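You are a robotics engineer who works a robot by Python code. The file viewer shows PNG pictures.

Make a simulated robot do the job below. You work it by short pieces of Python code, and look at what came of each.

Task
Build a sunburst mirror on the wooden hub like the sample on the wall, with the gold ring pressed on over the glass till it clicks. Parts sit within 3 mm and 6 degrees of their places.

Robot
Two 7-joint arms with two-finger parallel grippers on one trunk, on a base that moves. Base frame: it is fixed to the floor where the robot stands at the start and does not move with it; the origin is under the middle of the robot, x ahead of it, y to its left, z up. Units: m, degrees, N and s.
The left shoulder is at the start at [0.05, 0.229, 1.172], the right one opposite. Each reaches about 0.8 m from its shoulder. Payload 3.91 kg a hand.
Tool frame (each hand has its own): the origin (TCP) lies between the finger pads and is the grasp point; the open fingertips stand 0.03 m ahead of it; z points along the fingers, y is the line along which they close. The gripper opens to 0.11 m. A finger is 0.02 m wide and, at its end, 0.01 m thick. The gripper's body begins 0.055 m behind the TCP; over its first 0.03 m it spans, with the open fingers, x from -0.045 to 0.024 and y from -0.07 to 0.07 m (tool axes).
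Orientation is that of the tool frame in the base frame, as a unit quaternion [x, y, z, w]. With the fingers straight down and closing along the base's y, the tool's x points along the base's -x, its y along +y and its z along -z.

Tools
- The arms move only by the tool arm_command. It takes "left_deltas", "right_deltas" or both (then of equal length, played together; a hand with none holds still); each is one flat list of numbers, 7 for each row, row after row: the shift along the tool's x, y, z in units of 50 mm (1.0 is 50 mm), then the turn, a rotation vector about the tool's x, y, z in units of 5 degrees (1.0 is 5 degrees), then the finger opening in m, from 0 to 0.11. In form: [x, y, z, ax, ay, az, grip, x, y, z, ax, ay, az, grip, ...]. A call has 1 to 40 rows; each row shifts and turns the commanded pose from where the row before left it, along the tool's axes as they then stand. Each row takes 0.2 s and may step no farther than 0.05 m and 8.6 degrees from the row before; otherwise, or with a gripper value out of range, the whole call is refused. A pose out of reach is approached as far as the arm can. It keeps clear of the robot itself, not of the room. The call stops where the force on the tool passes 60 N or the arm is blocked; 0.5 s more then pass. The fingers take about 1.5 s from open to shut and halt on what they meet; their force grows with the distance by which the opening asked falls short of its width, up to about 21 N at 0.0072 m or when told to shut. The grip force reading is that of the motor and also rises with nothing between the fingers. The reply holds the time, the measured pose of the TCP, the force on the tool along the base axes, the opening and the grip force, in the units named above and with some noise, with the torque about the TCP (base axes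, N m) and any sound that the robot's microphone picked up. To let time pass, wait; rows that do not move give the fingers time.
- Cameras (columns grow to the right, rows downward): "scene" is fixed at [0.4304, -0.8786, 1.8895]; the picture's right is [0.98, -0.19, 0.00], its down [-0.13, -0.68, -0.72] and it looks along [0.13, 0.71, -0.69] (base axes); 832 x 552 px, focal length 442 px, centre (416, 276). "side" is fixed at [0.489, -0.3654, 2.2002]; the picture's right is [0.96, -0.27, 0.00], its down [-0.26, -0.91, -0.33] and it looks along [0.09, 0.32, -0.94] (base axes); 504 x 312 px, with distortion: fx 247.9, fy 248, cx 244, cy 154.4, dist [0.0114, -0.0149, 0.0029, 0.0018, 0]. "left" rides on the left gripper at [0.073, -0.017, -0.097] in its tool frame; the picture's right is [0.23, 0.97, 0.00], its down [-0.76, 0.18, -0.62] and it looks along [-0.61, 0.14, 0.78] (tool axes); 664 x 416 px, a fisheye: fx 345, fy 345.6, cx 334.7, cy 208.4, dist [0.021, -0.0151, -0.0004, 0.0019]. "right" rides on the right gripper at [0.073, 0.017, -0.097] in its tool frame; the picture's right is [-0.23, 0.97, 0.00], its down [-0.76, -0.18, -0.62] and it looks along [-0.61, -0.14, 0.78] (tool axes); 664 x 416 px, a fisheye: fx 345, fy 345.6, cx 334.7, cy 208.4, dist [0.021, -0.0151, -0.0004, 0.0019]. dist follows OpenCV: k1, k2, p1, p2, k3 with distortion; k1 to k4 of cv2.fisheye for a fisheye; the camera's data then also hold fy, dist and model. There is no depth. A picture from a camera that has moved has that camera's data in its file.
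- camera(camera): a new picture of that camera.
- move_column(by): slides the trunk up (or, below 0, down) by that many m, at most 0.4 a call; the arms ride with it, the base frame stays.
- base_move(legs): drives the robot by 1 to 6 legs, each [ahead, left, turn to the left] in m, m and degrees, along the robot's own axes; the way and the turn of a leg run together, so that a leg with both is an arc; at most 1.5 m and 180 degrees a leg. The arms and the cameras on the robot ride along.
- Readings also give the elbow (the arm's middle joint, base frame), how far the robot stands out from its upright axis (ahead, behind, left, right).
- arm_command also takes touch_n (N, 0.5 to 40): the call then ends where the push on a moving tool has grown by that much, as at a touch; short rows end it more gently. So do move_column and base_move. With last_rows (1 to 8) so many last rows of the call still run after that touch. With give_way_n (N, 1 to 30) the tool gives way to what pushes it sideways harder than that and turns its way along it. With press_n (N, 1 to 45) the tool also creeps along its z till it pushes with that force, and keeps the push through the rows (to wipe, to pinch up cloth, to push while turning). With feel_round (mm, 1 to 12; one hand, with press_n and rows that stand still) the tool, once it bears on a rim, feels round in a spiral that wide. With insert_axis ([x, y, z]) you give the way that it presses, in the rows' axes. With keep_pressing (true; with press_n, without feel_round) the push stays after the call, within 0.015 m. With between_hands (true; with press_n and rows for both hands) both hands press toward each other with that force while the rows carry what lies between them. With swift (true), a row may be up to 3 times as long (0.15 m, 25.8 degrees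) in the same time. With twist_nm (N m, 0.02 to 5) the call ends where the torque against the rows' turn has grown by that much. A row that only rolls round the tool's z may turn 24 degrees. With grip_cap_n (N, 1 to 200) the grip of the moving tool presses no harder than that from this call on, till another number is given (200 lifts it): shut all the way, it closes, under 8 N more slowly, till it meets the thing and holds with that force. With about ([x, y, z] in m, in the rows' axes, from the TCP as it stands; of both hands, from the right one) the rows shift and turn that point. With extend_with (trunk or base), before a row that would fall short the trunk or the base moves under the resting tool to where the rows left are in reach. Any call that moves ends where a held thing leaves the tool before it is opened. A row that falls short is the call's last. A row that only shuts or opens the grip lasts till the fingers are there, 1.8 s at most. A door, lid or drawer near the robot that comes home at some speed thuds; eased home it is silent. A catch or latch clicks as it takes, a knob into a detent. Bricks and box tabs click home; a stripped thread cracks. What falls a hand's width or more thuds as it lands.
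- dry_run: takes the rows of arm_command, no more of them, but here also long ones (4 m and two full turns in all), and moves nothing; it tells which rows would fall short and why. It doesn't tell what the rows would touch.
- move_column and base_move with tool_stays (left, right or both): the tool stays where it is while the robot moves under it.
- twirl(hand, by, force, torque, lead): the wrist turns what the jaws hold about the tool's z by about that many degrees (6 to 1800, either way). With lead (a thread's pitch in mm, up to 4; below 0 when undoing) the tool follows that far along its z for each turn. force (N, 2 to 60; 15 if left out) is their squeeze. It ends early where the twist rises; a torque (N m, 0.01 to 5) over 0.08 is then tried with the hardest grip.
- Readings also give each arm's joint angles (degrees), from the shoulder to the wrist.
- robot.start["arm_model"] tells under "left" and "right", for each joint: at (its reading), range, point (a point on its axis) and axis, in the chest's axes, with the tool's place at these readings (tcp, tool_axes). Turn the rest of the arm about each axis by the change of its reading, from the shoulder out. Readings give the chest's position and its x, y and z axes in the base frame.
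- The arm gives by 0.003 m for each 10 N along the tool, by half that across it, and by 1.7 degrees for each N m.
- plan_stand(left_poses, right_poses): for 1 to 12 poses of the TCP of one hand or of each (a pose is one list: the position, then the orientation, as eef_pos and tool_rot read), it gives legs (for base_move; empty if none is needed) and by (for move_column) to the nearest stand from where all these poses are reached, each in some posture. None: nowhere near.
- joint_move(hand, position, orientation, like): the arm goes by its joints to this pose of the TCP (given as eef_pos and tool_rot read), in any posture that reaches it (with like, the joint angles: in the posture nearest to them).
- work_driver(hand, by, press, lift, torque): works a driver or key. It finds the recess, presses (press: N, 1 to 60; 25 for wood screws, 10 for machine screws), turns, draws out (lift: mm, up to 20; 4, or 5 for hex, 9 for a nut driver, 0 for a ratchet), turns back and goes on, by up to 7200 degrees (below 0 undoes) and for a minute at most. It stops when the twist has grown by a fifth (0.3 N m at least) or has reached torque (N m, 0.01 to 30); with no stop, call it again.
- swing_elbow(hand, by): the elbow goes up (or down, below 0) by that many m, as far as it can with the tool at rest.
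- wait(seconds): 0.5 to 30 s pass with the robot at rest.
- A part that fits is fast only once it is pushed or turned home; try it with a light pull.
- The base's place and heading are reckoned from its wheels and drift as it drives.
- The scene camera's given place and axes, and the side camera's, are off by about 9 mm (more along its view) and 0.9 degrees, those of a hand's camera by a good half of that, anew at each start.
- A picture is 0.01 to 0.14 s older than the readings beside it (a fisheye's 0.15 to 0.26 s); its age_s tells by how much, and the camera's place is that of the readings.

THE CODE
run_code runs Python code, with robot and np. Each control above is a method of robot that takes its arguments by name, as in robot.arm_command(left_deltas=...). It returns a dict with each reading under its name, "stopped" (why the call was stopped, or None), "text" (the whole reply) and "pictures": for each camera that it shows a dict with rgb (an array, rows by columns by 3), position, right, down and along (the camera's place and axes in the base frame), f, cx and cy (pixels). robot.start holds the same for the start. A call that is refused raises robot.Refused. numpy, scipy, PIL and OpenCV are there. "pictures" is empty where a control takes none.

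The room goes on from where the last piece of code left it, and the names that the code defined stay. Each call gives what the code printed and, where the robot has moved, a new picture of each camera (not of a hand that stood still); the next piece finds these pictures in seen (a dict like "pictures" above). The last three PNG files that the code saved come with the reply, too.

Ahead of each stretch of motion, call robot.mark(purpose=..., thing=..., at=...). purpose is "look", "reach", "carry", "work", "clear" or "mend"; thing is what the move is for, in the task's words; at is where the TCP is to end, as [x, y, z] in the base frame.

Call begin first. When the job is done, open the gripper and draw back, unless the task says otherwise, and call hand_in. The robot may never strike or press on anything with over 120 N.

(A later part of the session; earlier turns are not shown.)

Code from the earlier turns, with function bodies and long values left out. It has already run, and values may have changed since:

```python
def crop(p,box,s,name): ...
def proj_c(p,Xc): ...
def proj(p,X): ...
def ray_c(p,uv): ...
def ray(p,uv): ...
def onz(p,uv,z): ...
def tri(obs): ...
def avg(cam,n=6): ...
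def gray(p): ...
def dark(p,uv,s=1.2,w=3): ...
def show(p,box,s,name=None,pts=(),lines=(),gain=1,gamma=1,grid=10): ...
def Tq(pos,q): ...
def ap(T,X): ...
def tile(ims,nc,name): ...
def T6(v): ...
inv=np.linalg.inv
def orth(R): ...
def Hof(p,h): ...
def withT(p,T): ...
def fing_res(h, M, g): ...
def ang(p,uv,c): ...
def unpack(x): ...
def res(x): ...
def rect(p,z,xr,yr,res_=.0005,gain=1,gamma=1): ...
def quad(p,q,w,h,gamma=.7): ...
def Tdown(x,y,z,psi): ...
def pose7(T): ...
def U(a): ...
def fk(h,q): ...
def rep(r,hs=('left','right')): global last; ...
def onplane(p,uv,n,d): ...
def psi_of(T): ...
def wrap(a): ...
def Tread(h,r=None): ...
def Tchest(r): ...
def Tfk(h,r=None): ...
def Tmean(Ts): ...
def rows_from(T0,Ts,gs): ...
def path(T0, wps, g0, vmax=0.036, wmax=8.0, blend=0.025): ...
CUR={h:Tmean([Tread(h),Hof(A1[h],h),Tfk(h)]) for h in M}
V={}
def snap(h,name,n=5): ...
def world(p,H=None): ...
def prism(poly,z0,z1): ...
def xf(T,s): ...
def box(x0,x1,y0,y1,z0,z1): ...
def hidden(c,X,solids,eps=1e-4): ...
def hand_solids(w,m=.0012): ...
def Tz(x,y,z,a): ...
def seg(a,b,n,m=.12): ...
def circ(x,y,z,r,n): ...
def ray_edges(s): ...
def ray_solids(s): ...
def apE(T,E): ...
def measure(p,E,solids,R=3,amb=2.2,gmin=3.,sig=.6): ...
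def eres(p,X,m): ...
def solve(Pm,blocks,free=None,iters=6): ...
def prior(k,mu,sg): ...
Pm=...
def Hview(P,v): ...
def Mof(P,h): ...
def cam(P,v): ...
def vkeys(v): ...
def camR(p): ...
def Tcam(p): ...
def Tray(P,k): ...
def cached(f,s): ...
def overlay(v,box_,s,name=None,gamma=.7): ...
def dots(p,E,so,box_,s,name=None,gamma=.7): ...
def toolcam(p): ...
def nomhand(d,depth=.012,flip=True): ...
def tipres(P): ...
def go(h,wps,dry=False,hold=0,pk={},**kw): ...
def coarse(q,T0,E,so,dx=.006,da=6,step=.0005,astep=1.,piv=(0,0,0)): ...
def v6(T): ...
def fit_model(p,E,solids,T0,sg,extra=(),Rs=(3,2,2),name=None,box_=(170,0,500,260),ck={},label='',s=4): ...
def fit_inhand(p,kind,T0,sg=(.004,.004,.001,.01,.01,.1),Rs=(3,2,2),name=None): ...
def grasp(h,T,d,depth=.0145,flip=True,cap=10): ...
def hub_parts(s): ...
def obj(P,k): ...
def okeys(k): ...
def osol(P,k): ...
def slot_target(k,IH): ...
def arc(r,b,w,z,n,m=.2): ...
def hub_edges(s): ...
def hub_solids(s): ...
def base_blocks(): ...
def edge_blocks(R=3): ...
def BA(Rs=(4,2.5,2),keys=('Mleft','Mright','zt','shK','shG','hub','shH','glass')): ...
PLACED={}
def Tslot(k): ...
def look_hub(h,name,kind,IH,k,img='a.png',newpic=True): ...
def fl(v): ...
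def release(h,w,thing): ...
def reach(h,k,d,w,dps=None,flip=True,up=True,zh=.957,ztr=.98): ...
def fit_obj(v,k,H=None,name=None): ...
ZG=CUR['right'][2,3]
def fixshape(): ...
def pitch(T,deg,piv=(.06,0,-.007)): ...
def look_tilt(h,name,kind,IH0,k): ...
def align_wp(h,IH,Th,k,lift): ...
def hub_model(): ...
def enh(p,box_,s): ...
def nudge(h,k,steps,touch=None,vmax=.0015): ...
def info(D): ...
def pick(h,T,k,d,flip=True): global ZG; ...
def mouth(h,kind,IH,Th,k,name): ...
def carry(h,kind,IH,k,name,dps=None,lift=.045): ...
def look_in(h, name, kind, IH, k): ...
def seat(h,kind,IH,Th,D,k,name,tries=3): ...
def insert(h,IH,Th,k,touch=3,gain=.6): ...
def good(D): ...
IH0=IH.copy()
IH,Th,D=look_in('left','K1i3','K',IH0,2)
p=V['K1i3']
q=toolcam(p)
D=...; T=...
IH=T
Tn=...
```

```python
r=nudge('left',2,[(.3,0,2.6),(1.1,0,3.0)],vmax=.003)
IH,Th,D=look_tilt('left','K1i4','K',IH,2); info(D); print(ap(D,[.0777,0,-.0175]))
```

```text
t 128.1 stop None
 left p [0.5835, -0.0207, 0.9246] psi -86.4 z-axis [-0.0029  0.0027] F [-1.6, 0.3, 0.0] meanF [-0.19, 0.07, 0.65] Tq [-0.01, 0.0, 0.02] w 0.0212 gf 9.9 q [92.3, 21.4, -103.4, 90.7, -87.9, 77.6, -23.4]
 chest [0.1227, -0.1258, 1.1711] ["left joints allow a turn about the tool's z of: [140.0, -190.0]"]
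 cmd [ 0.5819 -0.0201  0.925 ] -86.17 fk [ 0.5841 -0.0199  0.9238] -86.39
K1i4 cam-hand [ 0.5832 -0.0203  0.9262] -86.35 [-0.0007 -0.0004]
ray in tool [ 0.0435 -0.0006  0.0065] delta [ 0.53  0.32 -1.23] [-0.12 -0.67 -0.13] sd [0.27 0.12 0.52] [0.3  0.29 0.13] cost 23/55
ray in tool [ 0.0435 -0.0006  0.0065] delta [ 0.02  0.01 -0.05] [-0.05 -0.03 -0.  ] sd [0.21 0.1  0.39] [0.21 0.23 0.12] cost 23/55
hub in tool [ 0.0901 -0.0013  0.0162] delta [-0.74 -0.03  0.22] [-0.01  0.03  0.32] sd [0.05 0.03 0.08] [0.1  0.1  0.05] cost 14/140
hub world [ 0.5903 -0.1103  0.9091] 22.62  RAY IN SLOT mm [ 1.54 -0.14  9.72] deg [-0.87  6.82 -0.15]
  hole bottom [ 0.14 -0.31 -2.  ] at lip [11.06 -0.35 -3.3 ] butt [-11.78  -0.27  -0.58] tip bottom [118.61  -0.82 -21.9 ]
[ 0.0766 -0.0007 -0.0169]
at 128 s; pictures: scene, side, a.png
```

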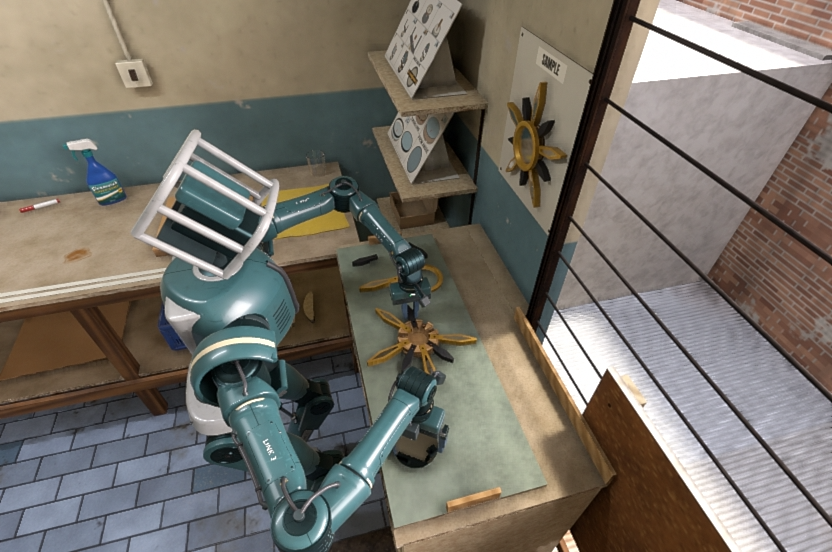

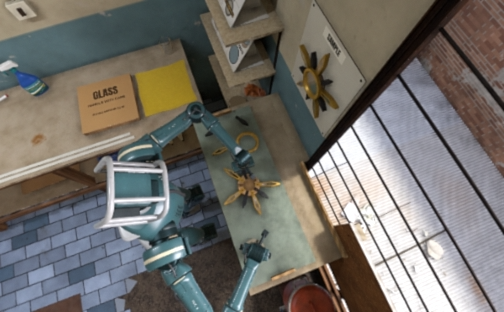

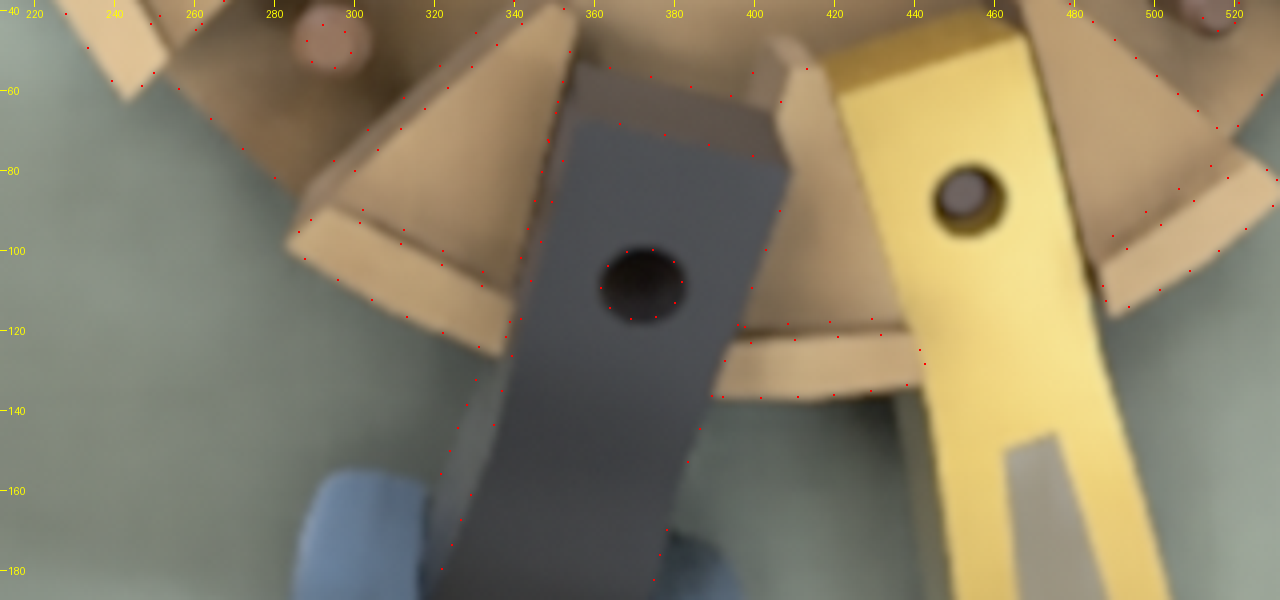

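```python
piv=ap(IH,[0,0,-.0118]); Ts=[]
for s in (.2,.5,.8,1,1,1):
    Ts.append(Tz(0,0,-.0052*s,0)@CUR['left']@Tz(*piv,0)@T6(np.array([0,0,0,0,np.radians(-4*s),0]))@Tz(*-piv,0))
print(ap(Ts[-1]@IH,[.0777,0,-.0175])-ap(CUR['left']@IH,[.0777,0,-.0175]),Ts[-1][:3,3]-CUR['left'][:3,3])
r=robot.arm_command(left_deltas=rows_from(CUR['left'],Ts,[0]*6)); CUR['left']=Ts[-1]; rep(r,('left',))
IH,Th,D=look_tilt('left','K1i5','K',IH,2); info(D); print(ap(D,[.0777,0,-.0175]))
```

```text
[-0.0001  0.0009  0.0002] [ 0.0001 -0.0014 -0.0021]
t 129.4 stop None
 left p [0.5833, -0.0215, 0.9226] psi -86.3 z-axis [-0.0037  0.072 ] F [-0.6, -0.3, -0.9] meanF [0.16, -0.27, -0.07] Tq [0.0, 0.0, -0.01] w 0.0212 gf 10.3 q [93.0, 18.6, -104.7, 89.4, -88.6, 80.2, -21.9]
 chest [0.1227, -0.1257, 1.1711] ["left joints allow a turn about the tool's z of: [150.0, -190.0]"]
K1i5 cam-hand [ 0.5825 -0.022   0.9239] -86.37 [-0.0023  0.0729]
ray in tool [ 0.043  -0.0003  0.008 ] delta [ 0.67  0.38 -1.37] [ 0.54 -0.64 -0.21] sd [0.21 0.11 0.43] [0.29 0.26 0.13] cost 29/55
ray in tool [ 0.043  -0.0003  0.0079] delta [-0.01 -0.02  0.03] [0.21 0.01 0.  ] sd [0.17 0.08 0.35] [0.21 0.22 0.12] cost 26/55
hub in tool [ 0.089  -0.0016  0.0083] delta [-0.67  0.7  -0.34] [-0.01  0.07  0.46] sd [0.05 0.03 0.07] [0.09 0.09 0.04] cost 19/150
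hub world [ 0.5901 -0.1096  0.9086] 22.76  RAY IN SLOT mm [0.76 0.42 3.72] deg [-0.42  2.09 -0.53]
  hole bottom [ 0.32  0.34 -8.07] at lip [11.32  0.23 -8.48] butt [-11.67   0.45  -7.64] tip bottom [120.03  -0.82 -18.15]
[ 0.0778 -0.0004 -0.0166]
at 129 s; pictures: scene, left, side, a.png
```

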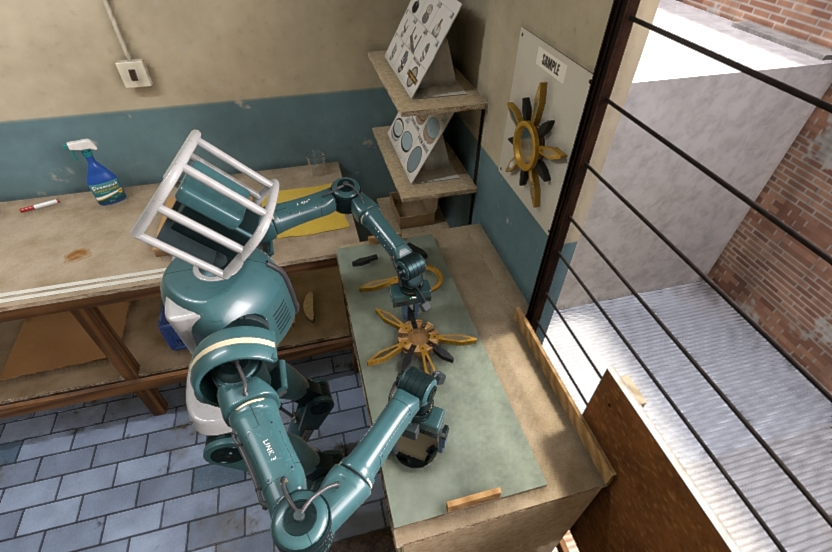

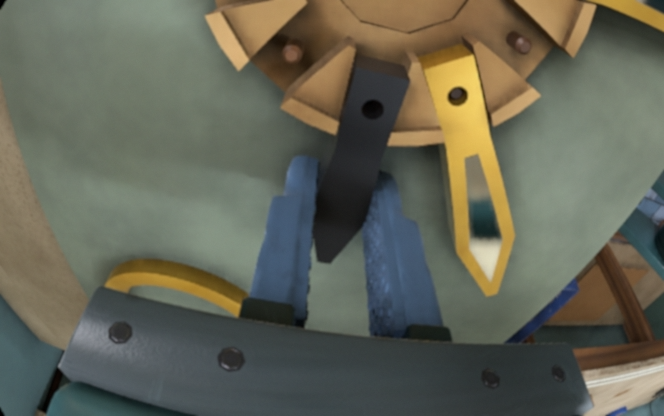

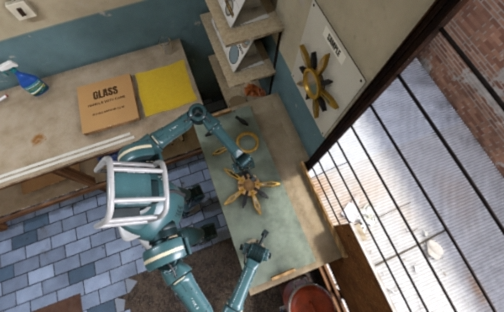

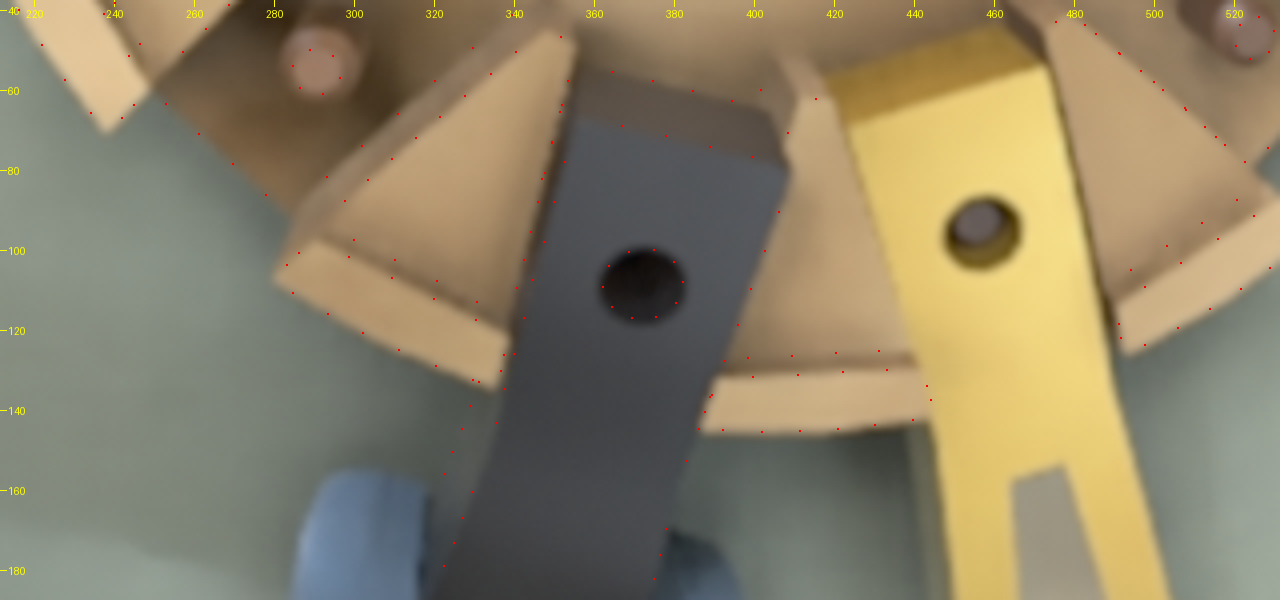

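```python
release('left',.036,'black ray')
Pm['hub']=np.array([.5904,-.1099,.9089,np.radians(22.7)])
def check_rays(h,name,ks,img='a.png',box_=(200,0,600,310),s=3,newpic=True):
    p=snap(h,name) if newpic else V[name]; H=Tmean([p['Hc'],p['Hr']]); E,So=hub_model()
    Th=fit_model(p,E,So,inv(H)@Tz(*Pm['hub']),(.004,.004,.0008,.002,.002,.02),ck=dict(da=2,dx=.004),label='hub'); W=H@Th; print('hub world',W[:3,3],psi_of(W)); EE=[]
    hs=[xf(Th,s_) for s_ in hub_solids(Pm['shH'])]
    for k in ks:
        sh=Pm['sh'+PLACED[k]]; Tn=fit_model(p,ray_edges(sh),ray_solids(sh),Th@Tslot(k),(.002,.002,.003,.003,.03,.05),extra=hs,ck=dict(dx=.0005,da=3),label='slot %d'%k); EE.append(apE(Tn,ray_edges(sh)[:68]))
    dots(toolcam(p),np.vstack(EE),hs+hand_solids(p['w']),box_,s,img)
    return Th
PLACED[2]='K'
Th=check_rays('left','K1r',[2,3])
```

```text
t 130.0 stop None
 left p [0.5833, -0.0214, 0.9226] psi -86.3 z-axis [-0.0037  0.072 ] F [0.2, 0.7, 0.4] meanF [0.17, -0.14, -0.25] Tq [-0.01, 0.02, -0.01] w 0.0361 gf 0.1 q [93.0, 18.6, -104.7, 89.4, -88.6, 80.2, -21.9]
 chest [0.1227, -0.1258, 1.1711] ["left joints allow a turn about the tool's z of: [150.0, -190.0]"]
K1r cam-hand [ 0.5825 -0.0219  0.924 ] -86.37 [-0.0022  0.0729]
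hub in tool [ 0.089  -0.0015  0.0083] delta [-0.25  0.43 -0.32] [-0.02  0.08  0.06] sd [0.05 0.03 0.07] [0.09 0.09 0.05] cost 27/155
hub world [ 0.59   -0.1096  0.9086] 22.756792092321263
slot 2 in tool [ 0.0447 -0.001   0.0092] delta [-0.86 -0.42  2.41] [-0.    1.37 -0.06] sd [0.15 0.08 0.39] [0.17 0.26 0.08] cost 30/74
slot 3 in tool [0.0532 0.0255 0.0117] delta [-0.12 -0.17 -0.81] [-0.01 -0.46 -0.98] sd [0.22 0.09 0.44] [0.16 0.19 0.06] cost 19/78
at 130 s; pictures: scene, left, side, a.png
```

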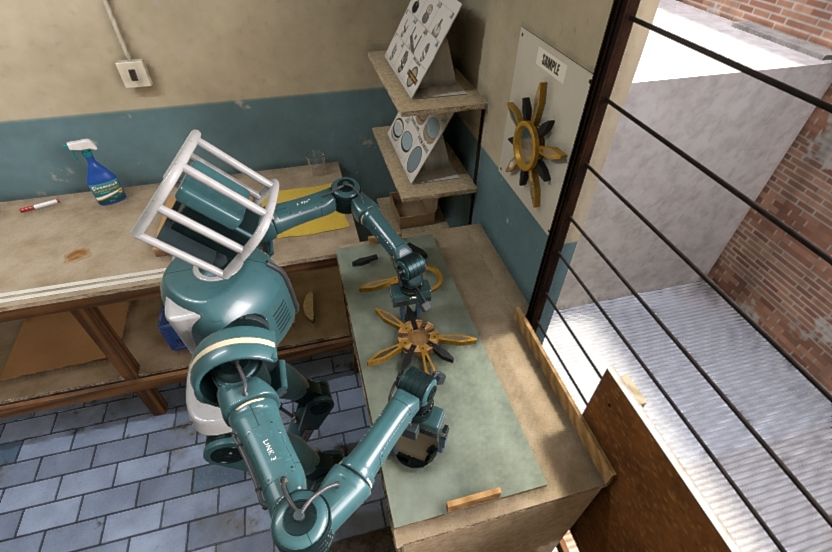

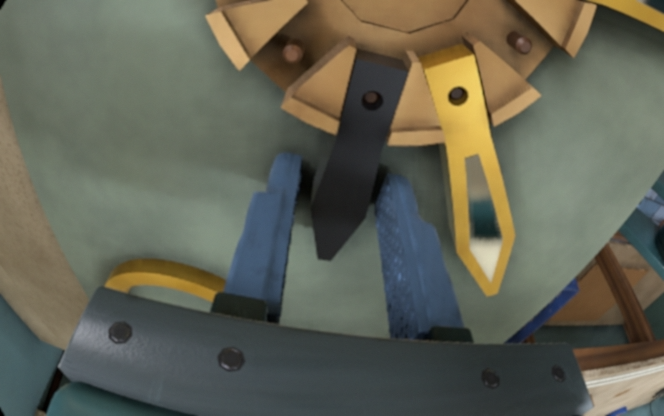

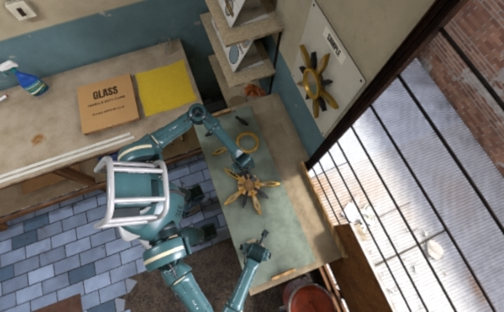

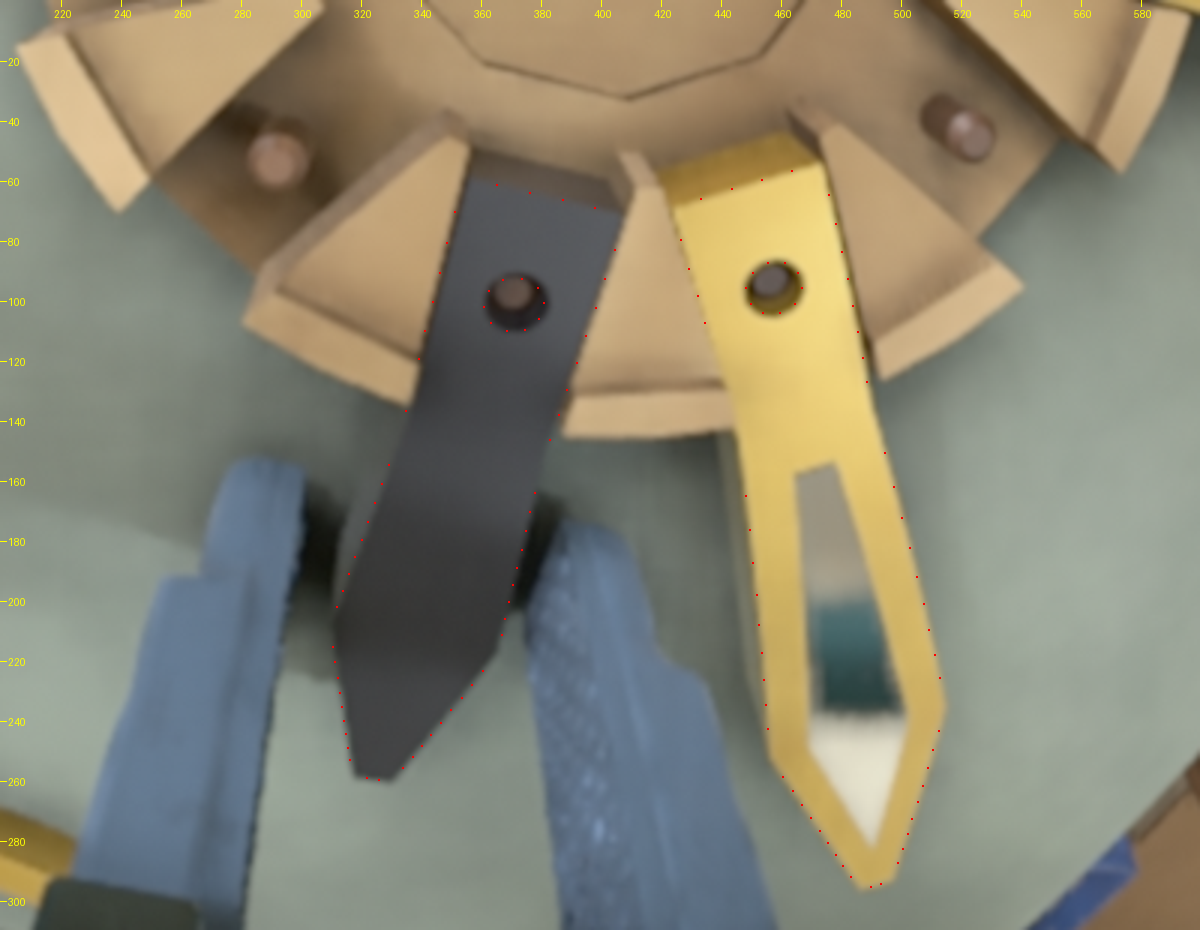

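```python
T=reach('left','K3',.044,.036,dps=213)
```

```text
31 rows: every row is in reach
t 136.7 stop None
 left p [0.6697, 0.2573, 0.9567] psi 126.8 z-axis [-0.0027 -0.0009] F [-0.1, -0.8, 0.0] meanF [0.27, -0.09, -0.31] Tq [-0.03, 0.02, 0.01] w 0.0361 gf 0.1 q [96.8, 39.4, -108.8, 61.8, -78.3, 80.1, 141.3]
 chest [0.1226, -0.1257, 1.1709] ["left joints allow a turn about the tool's z of: [310.0, -30.0]"]
 cmd [0.6678 0.2578 0.957 ] 126.80 fk [0.6704 0.2578 0.9556] 126.64
K3h cam-hand [0.6693 0.2568 0.9584] 126.63 [-0.0047  0.0015]
ray in tool [ 0.0444 -0.0025  0.0481] delta [ 1.19 -1.65  0.58] [ 0.01 -0.03  0.05] sd [0.19 0.14 0.38] [0.11 0.11 0.16] cost 5/53
at 137 s; pictures: scene, left, side, a.png
```

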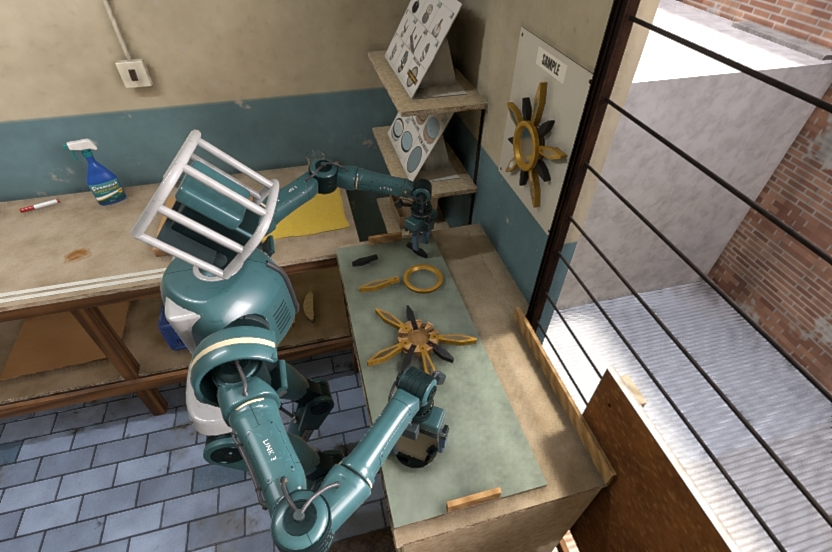

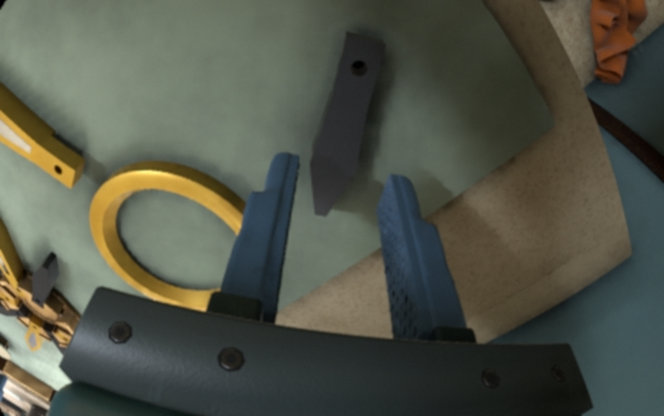

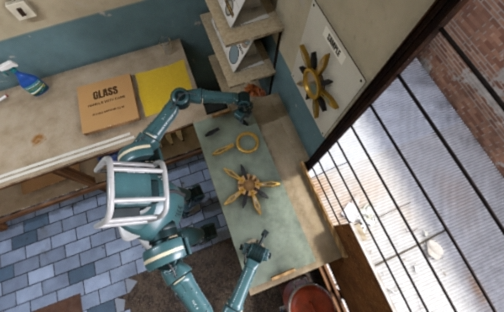

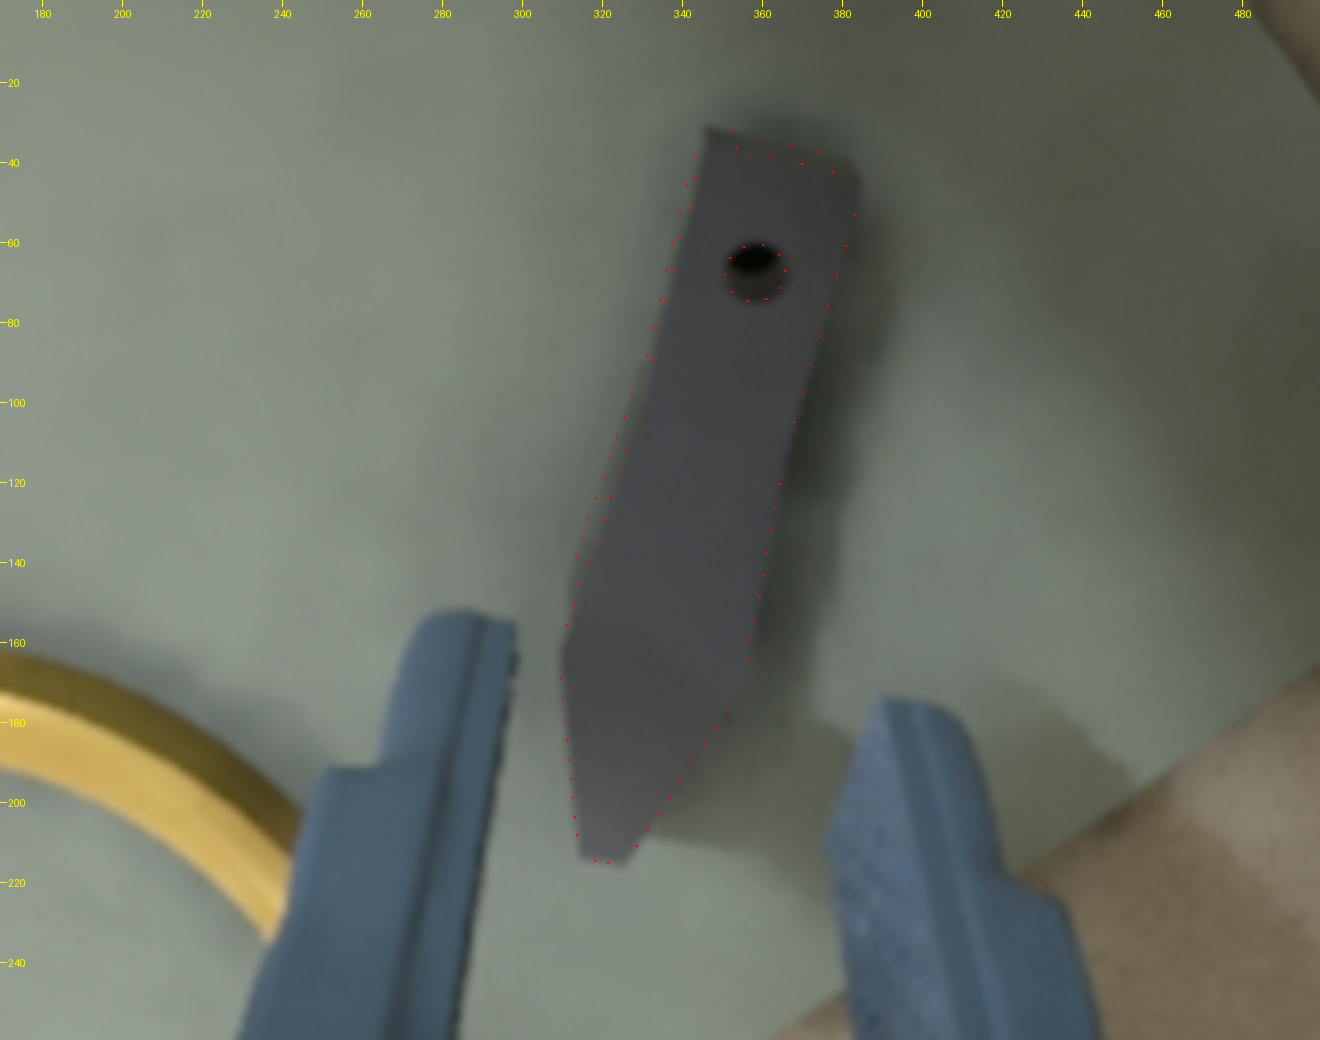

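```python
def seat(h,kind,k,name,tries=3):
    global IH,Th,D
    for i in range(tries):
        if good(D) and D[2,3]<.0178: break
        assert np.abs(D[:2,3]).max()<.006 and .0145<D[2,3]<.029
        tp,dps=align_wp(h,IH,Th,k,.0163); c0=CUR[h][:3,3]; gn=.88 if i==0 else .65; tp[:2]=c0[:2]+gn*(tp[:2]-c0[:2])
        r=go(h,[(tp[0],tp[1],tp[2],dps*gn,0)],hold=2,pk=dict(vmax=.006))
        IH,Th,D=look_hub(h,name+'m%d'%i,kind,IH,k); info(D)
    assert good(D)
    r=insert(h,IH,Th,k)
    IH,Th,D=look_in(h,name+'i',kind,IH,k)
IH=pick('left',T,'K3',.044)
IH,Th,D=carry('left','K',IH,4,'K3p')
seat('left','K',4,'K3')
```

```text
correction [-0.0022 -0.0011 -0.0325] 0.15977265258095485
t 139.3 stop None
 left p [0.6677, 0.2552, 0.9254] psi 127.0 z-axis [-0.0009 -0.0018] F [0.5, 0.2, 0.1] meanF [-0.32, 0.14, -0.01] Tq [-0.01, 0.03, -0.01] w 0.0209 gf 10.4 q [94.6, 39.0, -111.3, 61.9, -77.8, 75.7, 141.9]
 chest [0.1227, -0.1258, 1.1714] ["left joints allow a turn about the tool's z of: [310.0, -30.0]"]
 cmd [0.6655 0.2567 0.9245] 126.96452198885179 fk [0.6686 0.2563 0.924 ]
K3g cam-hand [0.6669 0.2572 0.9269] 127.02 [-0.0028  0.0009]
ray in tool [0.044  0.0002 0.0155] delta [ 0.03  0.17 -0.03] [-0.   -0.01 -0.02] sd [0.21 0.12 0.52] [0.17 0.16 0.23] cost 7/46
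23 rows: every row is in reach
t 144.4 stop None
 left p [0.5061, -0.0903, 0.9477] psi -13.0 z-axis [-0.0002 -0.002 ] F [-0.2, 0.9, -0.9] meanF [0.14, -0.11, -0.45] Tq [-0.02, 0.0, -0.01] w 0.0208 gf 10.3 q [97.2, 14.6, -104.0, 103.4, -85.9, 76.5, 68.7]
 chest [0.1227, -0.1258, 1.1714] ["left joints allow a turn about the tool's z of: [240.0, -100.0]"]
 cmd [ 0.5037 -0.0893  0.9488] -13.28 fk [ 0.5069 -0.0896  0.9467] -12.94
K3p cam-hand [ 0.5049 -0.0901  0.9494] -12.97 [ 0.0014 -0.0018]
ray in tool [0.0438 0.0001 0.0158] delta [ 0.17 -0.09 -0.22] [-0.09 -0.06 -0.  ] sd [0.14 0.11 0.43] [0.22 0.27 0.12] cost 15/56
hub in tool [0.087  0.0014 0.0395] delta [-0.87 -0.97  0.21] [-0.    0.02  0.05] sd [0.06 0.06 0.13] [0.11 0.11 0.07] cost 14/74
hub world [ 0.59   -0.1111  0.9091] 22.75  RAY IN SLOT mm [-1.88 -1.14 23.71] deg [-0.    0.01  0.25]
shift [-1.76 -0.55 -7.41] -0.25
t 145.7 stop None
 left p [0.5038, -0.091, 0.94] psi -13.4 z-axis [-0.0002 -0.002 ] F [0.4, 0.6, -0.8] meanF [0.31, 0.15, -0.48] Tq [0.01, 0.02, -0.03] w 0.0208 gf 10.6 q [96.6, 14.4, -104.5, 103.6, -86.7, 75.9, 68.7]
 chest [0.1227, -0.1257, 1.1714] ["left joints allow a turn about the tool's z of: [240.0, -100.0]"]
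 cmd [ 0.5022 -0.0897  0.9414] -13.50 fk [ 0.505  -0.0905  0.9404] -13.46
K3m0 cam-hand [ 0.503  -0.0907  0.9424] -13.53 [ 0.0021 -0.0033]
ray in tool [0.0438 0.0001 0.0159] delta [-0.04  0.06 -0.2 ] [-0.01 -0.16 -0.02] sd [0.13 0.1  0.4 ] [0.21 0.26 0.12] cost 15/58
hub in tool [ 0.0884 -0.0007  0.0325] delta [-1.19 -0.53 -0.03] [-0.    0.03 -0.05] sd [0.06 0.05 0.11] [0.1  0.11 0.06] cost 18/87
hub world [ 0.5895 -0.1108  0.9089] 22.65  RAY IN SLOT mm [-0.54  0.7  16.45] deg [ 0.02 -0.12 -0.18]
  hole bottom [-0.51  0.71  4.65] at lip [10.49  0.67  4.67] butt [-12.51   0.75   4.62] tip bottom [119.5    0.34  -0.8 ]
shift [-0.1   0.61 -0.15] 0.18
t 146.6 stop None
 left p [0.5046, -0.0894, 0.9412] psi -13.4 z-axis [-0.0002 -0.002 ] F [-0.1, -1.3, 0.8] meanF [0.02, 0.29, 0.11] Tq [-0.01, 0.04, -0.02] w 0.0208 gf 10.5 q [96.6, 14.6, -104.5, 103.7, -86.7, 75.9, 68.6]
 chest [0.1227, -0.1257, 1.1714] ["left joints allow a turn about the tool's z of: [240.0, -100.0]"]
 cmd [ 0.5021 -0.0894  0.9413] -13.38 fk [ 0.5051 -0.0894  0.9404] -13.46
K3m1 cam-hand [ 0.5047 -0.0898  0.9434] -13.48 [-0.0012 -0.0034]
ray in tool [0.0437 0.0002 0.0161] delta [ 0.1   0.02 -0.11] [-0.03 -0.04  0.01] sd [0.15 0.11 0.45] [0.22 0.29 0.13] cost 15/59
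hub in tool [0.0885 0.0003 0.0323] delta [-0.06 -0.78  1.09] [-0.01  0.04 -0.  ] sd [0.06 0.05 0.11] [0.1  0.11 0.06] cost 20/83
hub world [ 0.5907 -0.1106  0.91  ] 22.70  RAY IN SLOT mm [-0.33 -0.34 16.23] deg [ 0.   -0.24 -0.2 ]
  hole bottom [-0.28 -0.34  4.43] at lip [10.72 -0.38  4.48] butt [-12.28  -0.3    4.38] tip bottom [119.74  -0.76  -0.76]
shift [-0.14 -0.48  0.07] 0.20
t 147.5 stop None
 left p [0.5046, -0.0895, 0.9412] psi -13.4 z-axis [-0.0002 -0.002 ] F [0.1, 0.1, -0.4] meanF [-0.18, 0.14, -0.16] Tq [-0.03, -0.02, -0.03] w 0.0208 gf 9.9 q [96.6, 14.5, -104.5, 103.7, -86.7, 75.9, 68.6]
 chest [0.1227, -0.1258, 1.1714] ["left joints allow a turn about the tool's z of: [240.0, -100.0]"]
 cmd [ 0.502  -0.0897  0.9414] -13.25 fk [ 0.5048 -0.0901  0.9404] -13.57
K3m2 cam-hand [ 0.5047 -0.0899  0.9435] -13.49 [-0.0012 -0.0035]
ray in tool [0.0437 0.0002 0.0161] delta [ 0.01  0.02 -0.05] [-0.03  0.   -0.01] sd [0.15 0.11 0.44] [0.22 0.29 0.13] cost 15/59
hub in tool [0.0885 0.0003 0.0323] delta [-0.12 -0.84  1.1 ] [-0.01  0.04 -0.01] sd [0.06 0.05 0.11] [0.1  0.11 0.06] cost 20/82
hub world [ 0.5906 -0.1107  0.91  ] 22.69  RAY IN SLOT mm [-0.35 -0.31 16.22] deg [-0.03 -0.24 -0.2 ]
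  hole bottom [-0.31 -0.32  4.42] at lip [10.69 -0.36  4.46] butt [-12.31  -0.28   4.37] tip bottom [119.72  -0.74  -0.78]
Traceback (most recent call last):
  File "code63", line 15, in <module>
    seat('left','K',4,'K3')
    ~~~~^^^^^^^^^^^^^^^^^^^
  File "code63", line 10, in seat
    assert good(D)
           ~~~~^^^
AssertionError
at 148 s; pictures: scene, left, side, a.png
```

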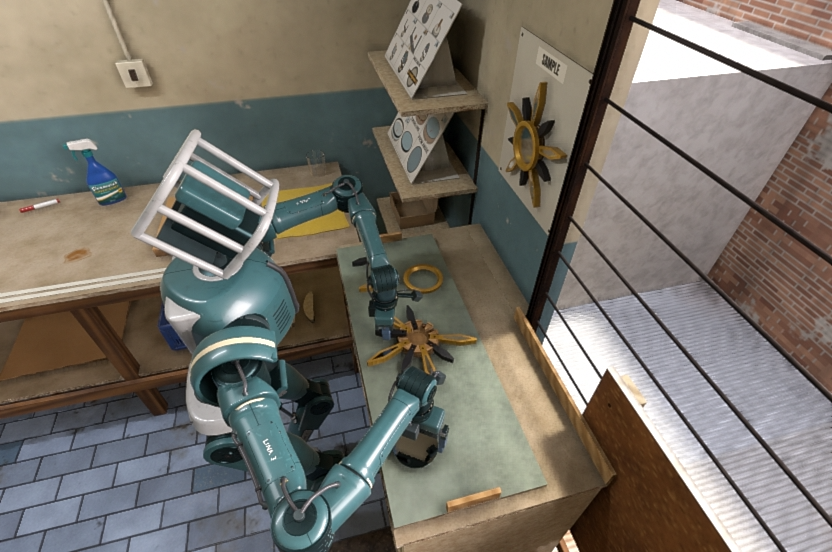

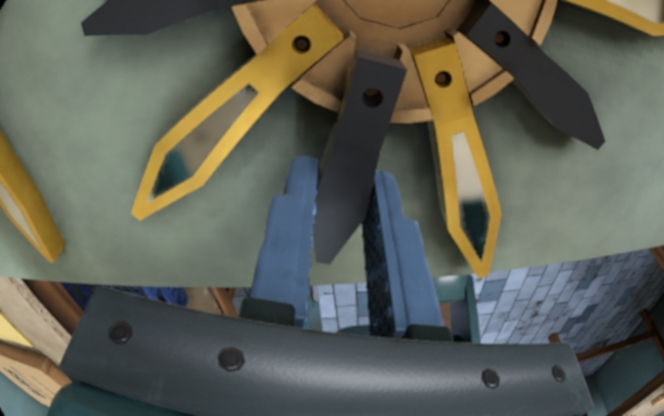

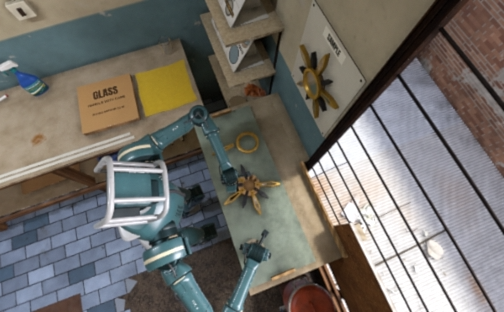

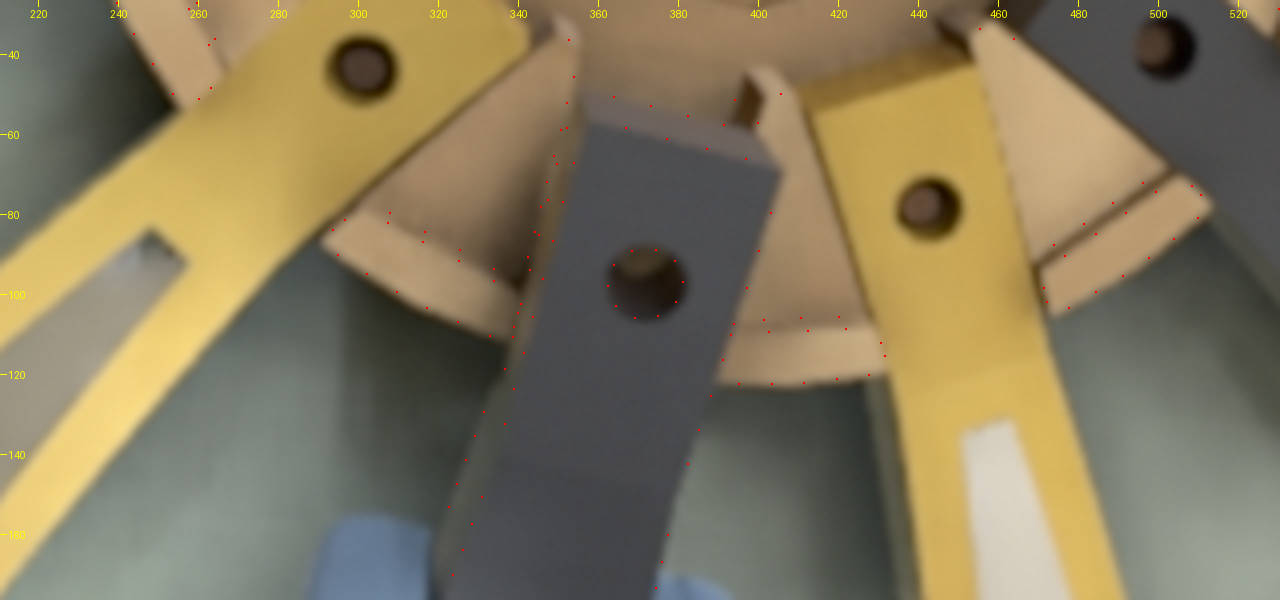

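```python
def holepix(p,T):
    q=toolcam(p); c=proj(q,T[:3,3]); return c
def moved(v0,v1,T):
    # image shift of the held ray's hole between two pictures
    c=np.round(proj(toolcam(V[v0]),T[:3,3])).astype(int); out=[]
    for v in (v0,v1):
        q=toolcam(V[v]); E=apE(T,circ(0,0,0,.00305,24)); m=measure(q,E,[],R=3,amb=0,gmin=1.5)
        d=np.sum((m[1]-proj(q,E[m[0],:3]))*m[2],1); A=np.c_[m[2],np.ones(len(d))]; w=np.ones(len(d))
        for _ in range(5):
            x=np.linalg.lstsq(A*w[:,None],d*w,rcond=None)[0]; w=1/np.sqrt(1+((A@x-d)/.3)**2)
        out.append(x[:2])
    return out[1]-out[0]
c0=CUR['left'][:3,3].copy()
r=go('left',[(.5021,-.08945,c0[2]-.0035,-.1,0)],hold=2,pk=dict(vmax=.003))
IHs=IH.copy(); IH,Th,D=look_in('left','K3e','K',IH,4); mv=moved('K3m2','K3e',IH); print(mv)
if mv[1]<1.5:
    r=nudge('left',4,[(.6*(-.2-D[0,3]*1000),0,-1),(.6*(-.2-D[0,3]*1000),0,-D[2,3]*1000-1.2)],touch=3,vmax=.004)
    IH,Th,D=look_in('left','K3i','K',IH,4); print(moved('K3m2','K3i',IH))
```

```text
t 148.8 stop None
 left p [0.5042, -0.0904, 0.9386] psi -13.4 z-axis [-0.0002 -0.002 ] F [-0.2, -0.2, -0.3] meanF [0.34, 0.22, -0.3] Tq [-0.01, -0.05, -0.01] w 0.0208 gf 9.7 q [96.2, 14.5, -104.8, 103.6, -87.1, 75.7, 68.7]
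 chest [0.1227, -0.1258, 1.1714] ["left joints allow a turn about the tool's z of: [240.0, -100.0]"]
 cmd [ 0.5021 -0.0895  0.9379] -13.35 fk [ 0.5048 -0.0893  0.9365] -13.43
K3e cam-hand [ 0.5034 -0.0902  0.9404] -13.45 [ 0.0008 -0.0028]
hub in tool [0.0884 0.0004 0.0289] delta [-1.15 -1.01  1.77] [ 0.    0.04 -0.02] sd [0.06 0.05 0.11] [0.1  0.11 0.06] cost 25/83
hub world [ 0.5897 -0.1113  0.9107] 22.68 ray if unmoved in fingers [-0.41 -0.3  12.75]
[-0.0011 -0.0347]
t 150.6 stop None
 left p [0.5044, -0.0907, 0.9254] psi -13.4 z-axis [ 0.0018 -0.0022] F [0.2, 0.2, 2.2] meanF [-0.19, 0.24, 2.72] Tq [-0.01, -0.01, -0.03] w 0.0208 gf 10.2 q [95.0, 14.2, -105.8, 103.2, -88.6, 74.6, 68.9]
 chest [0.1226, -0.1258, 1.1714] ["left joints allow a turn about the tool's z of: [240.0, -100.0]"]
 cmd [ 0.502  -0.0894  0.9239] -13.35 fk [ 0.5052 -0.0896  0.9242] -13.43
K3i cam-hand [ 0.5037 -0.0893  0.9262] -13.50 [ 0.002  -0.0022]
hub in tool [0.0885 0.0007 0.0161] delta [-0.94 -1.13  0.94] [-0.01 -0.   -0.2 ] sd [0.04 0.04 0.09] [0.09 0.1  0.05] cost 28/109
hub world [ 0.59   -0.1113  0.9098] 22.50 ray if unmoved in fingers [-0.37 -0.49 -0.07]
[-0.0568  0.1053]
at 151 s; pictures: scene, left, side, a.png
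```

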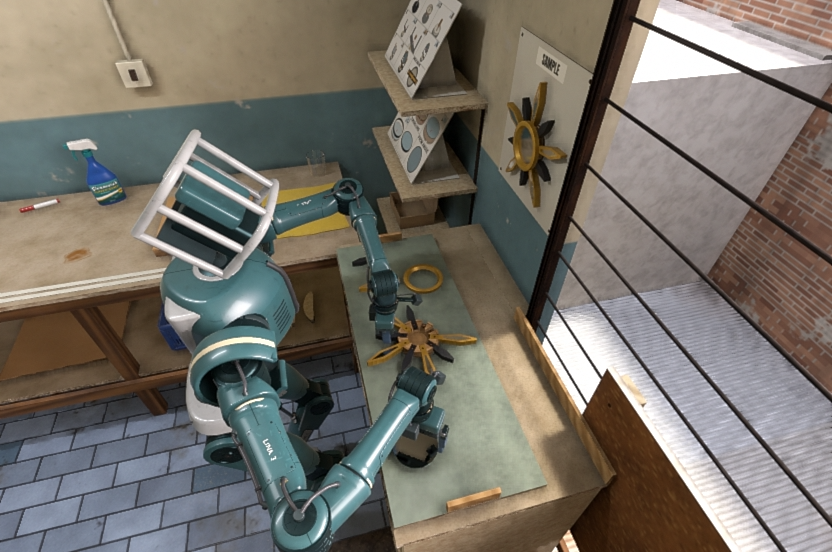

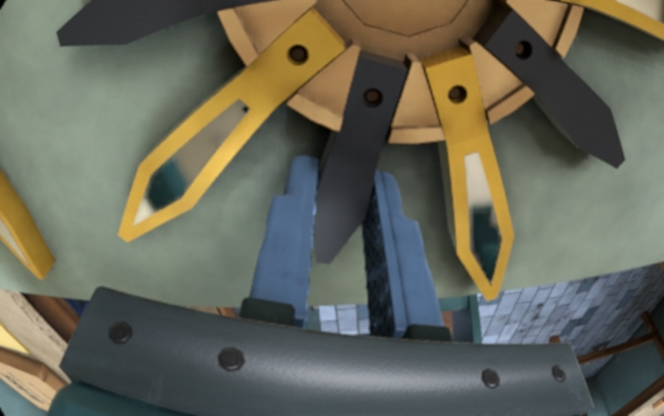

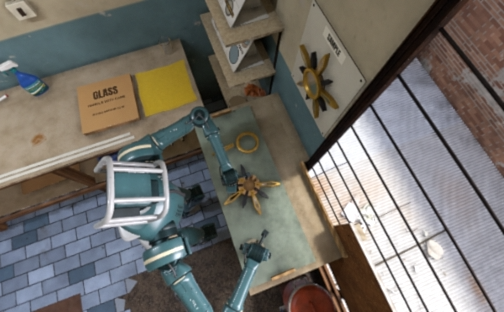

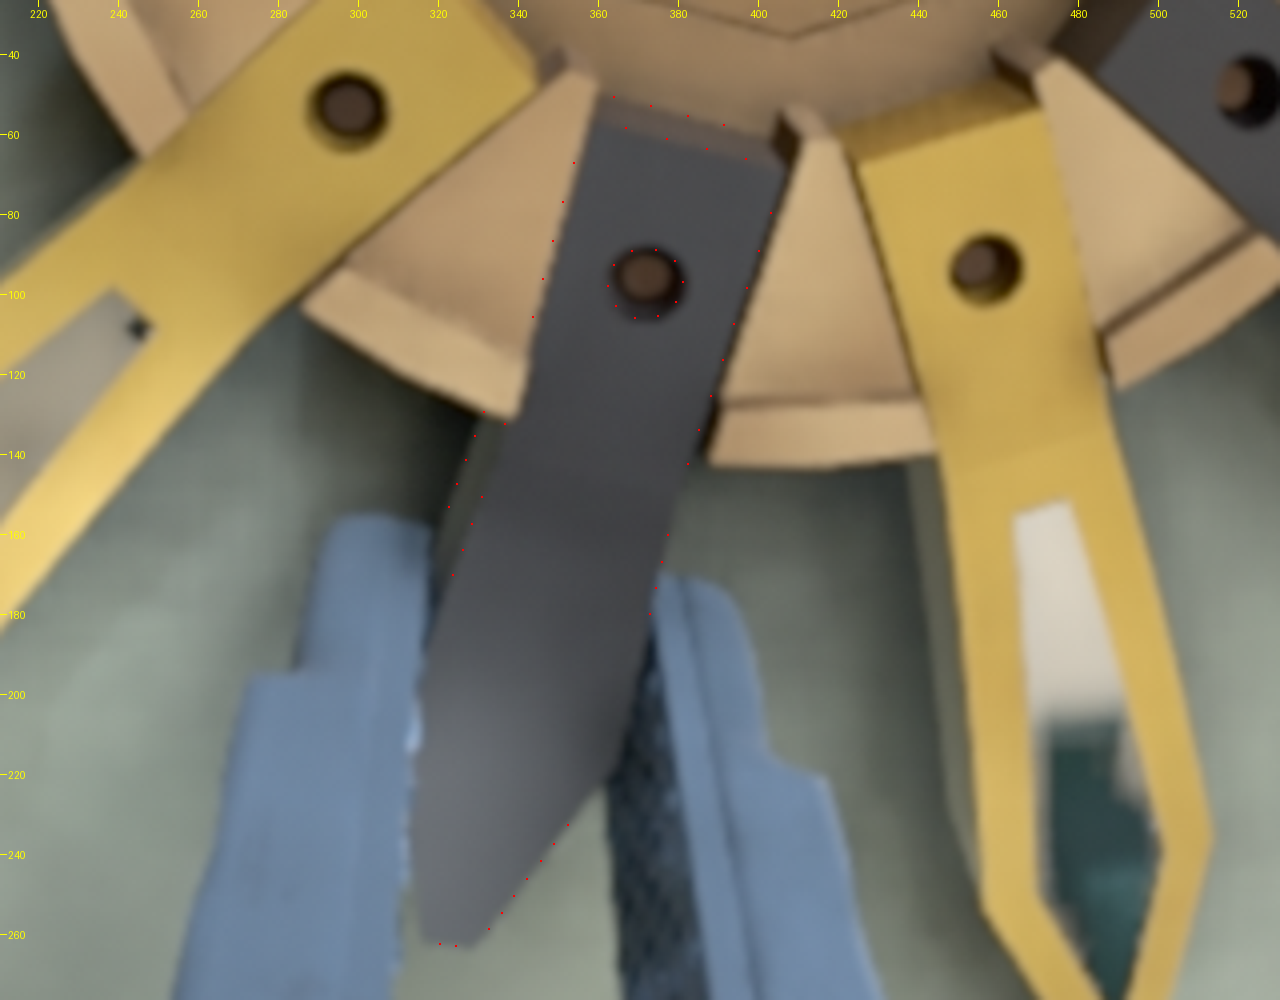

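```python
PLACED[4]='K'; Pm['hub']=np.array([.5901,-.1105,.9089,np.radians(22.5)])
release('left',.036,'black ray')
T=reach('left','G1',.055,.042)
```

```text
t 151.2 stop None
 left p [0.5024, -0.0887, 0.9233] psi -13.4 z-axis [ 0.0018 -0.0022] F [-0.2, 0.2, 0.4] meanF [-0.13, -0.02, 1.19] Tq [0.0, 0.02, 0.01] w 0.0357 gf 0.1 q [94.9, 14.2, -105.9, 103.2, -88.7, 74.5, 68.9]
 chest [0.1227, -0.1258, 1.1713] ["left joints allow a turn about the tool's z of: [240.0, -100.0]"]
10 rows: every row is in reach
t 153.8 stop None
 left p [0.5088, 0.1239, 0.9574] psi 10.0 z-axis [-0.0022  0.0018] F [-0.4, 0.1, 0.7] meanF [-0.08, -0.31, 0.09] Tq [0.01, -0.02, -0.03] w 0.0421 gf 0.1 q [100.7, 51.4, -107.5, 114.8, -87.7, 79.2, 66.3]
 chest [0.1227, -0.1258, 1.1707] ["left joints allow a turn about the tool's z of: [230.0, -100.0]"]
 cmd [0.508  0.1237 0.957 ] 9.97 fk [0.5101 0.1236 0.9569] 9.97
G1h cam-hand [0.5084 0.1237 0.9592] 9.88 [-0.001   0.0042]
ray in tool [0.0526 0.0012 0.0489] delta [1.76 1.07 0.5 ] [-0.   -0.02  0.06] sd [0.09 0.06 0.27] [0.11 0.1  0.05] cost 8/74
at 154 s; pictures: scene, left, side, a.png
```

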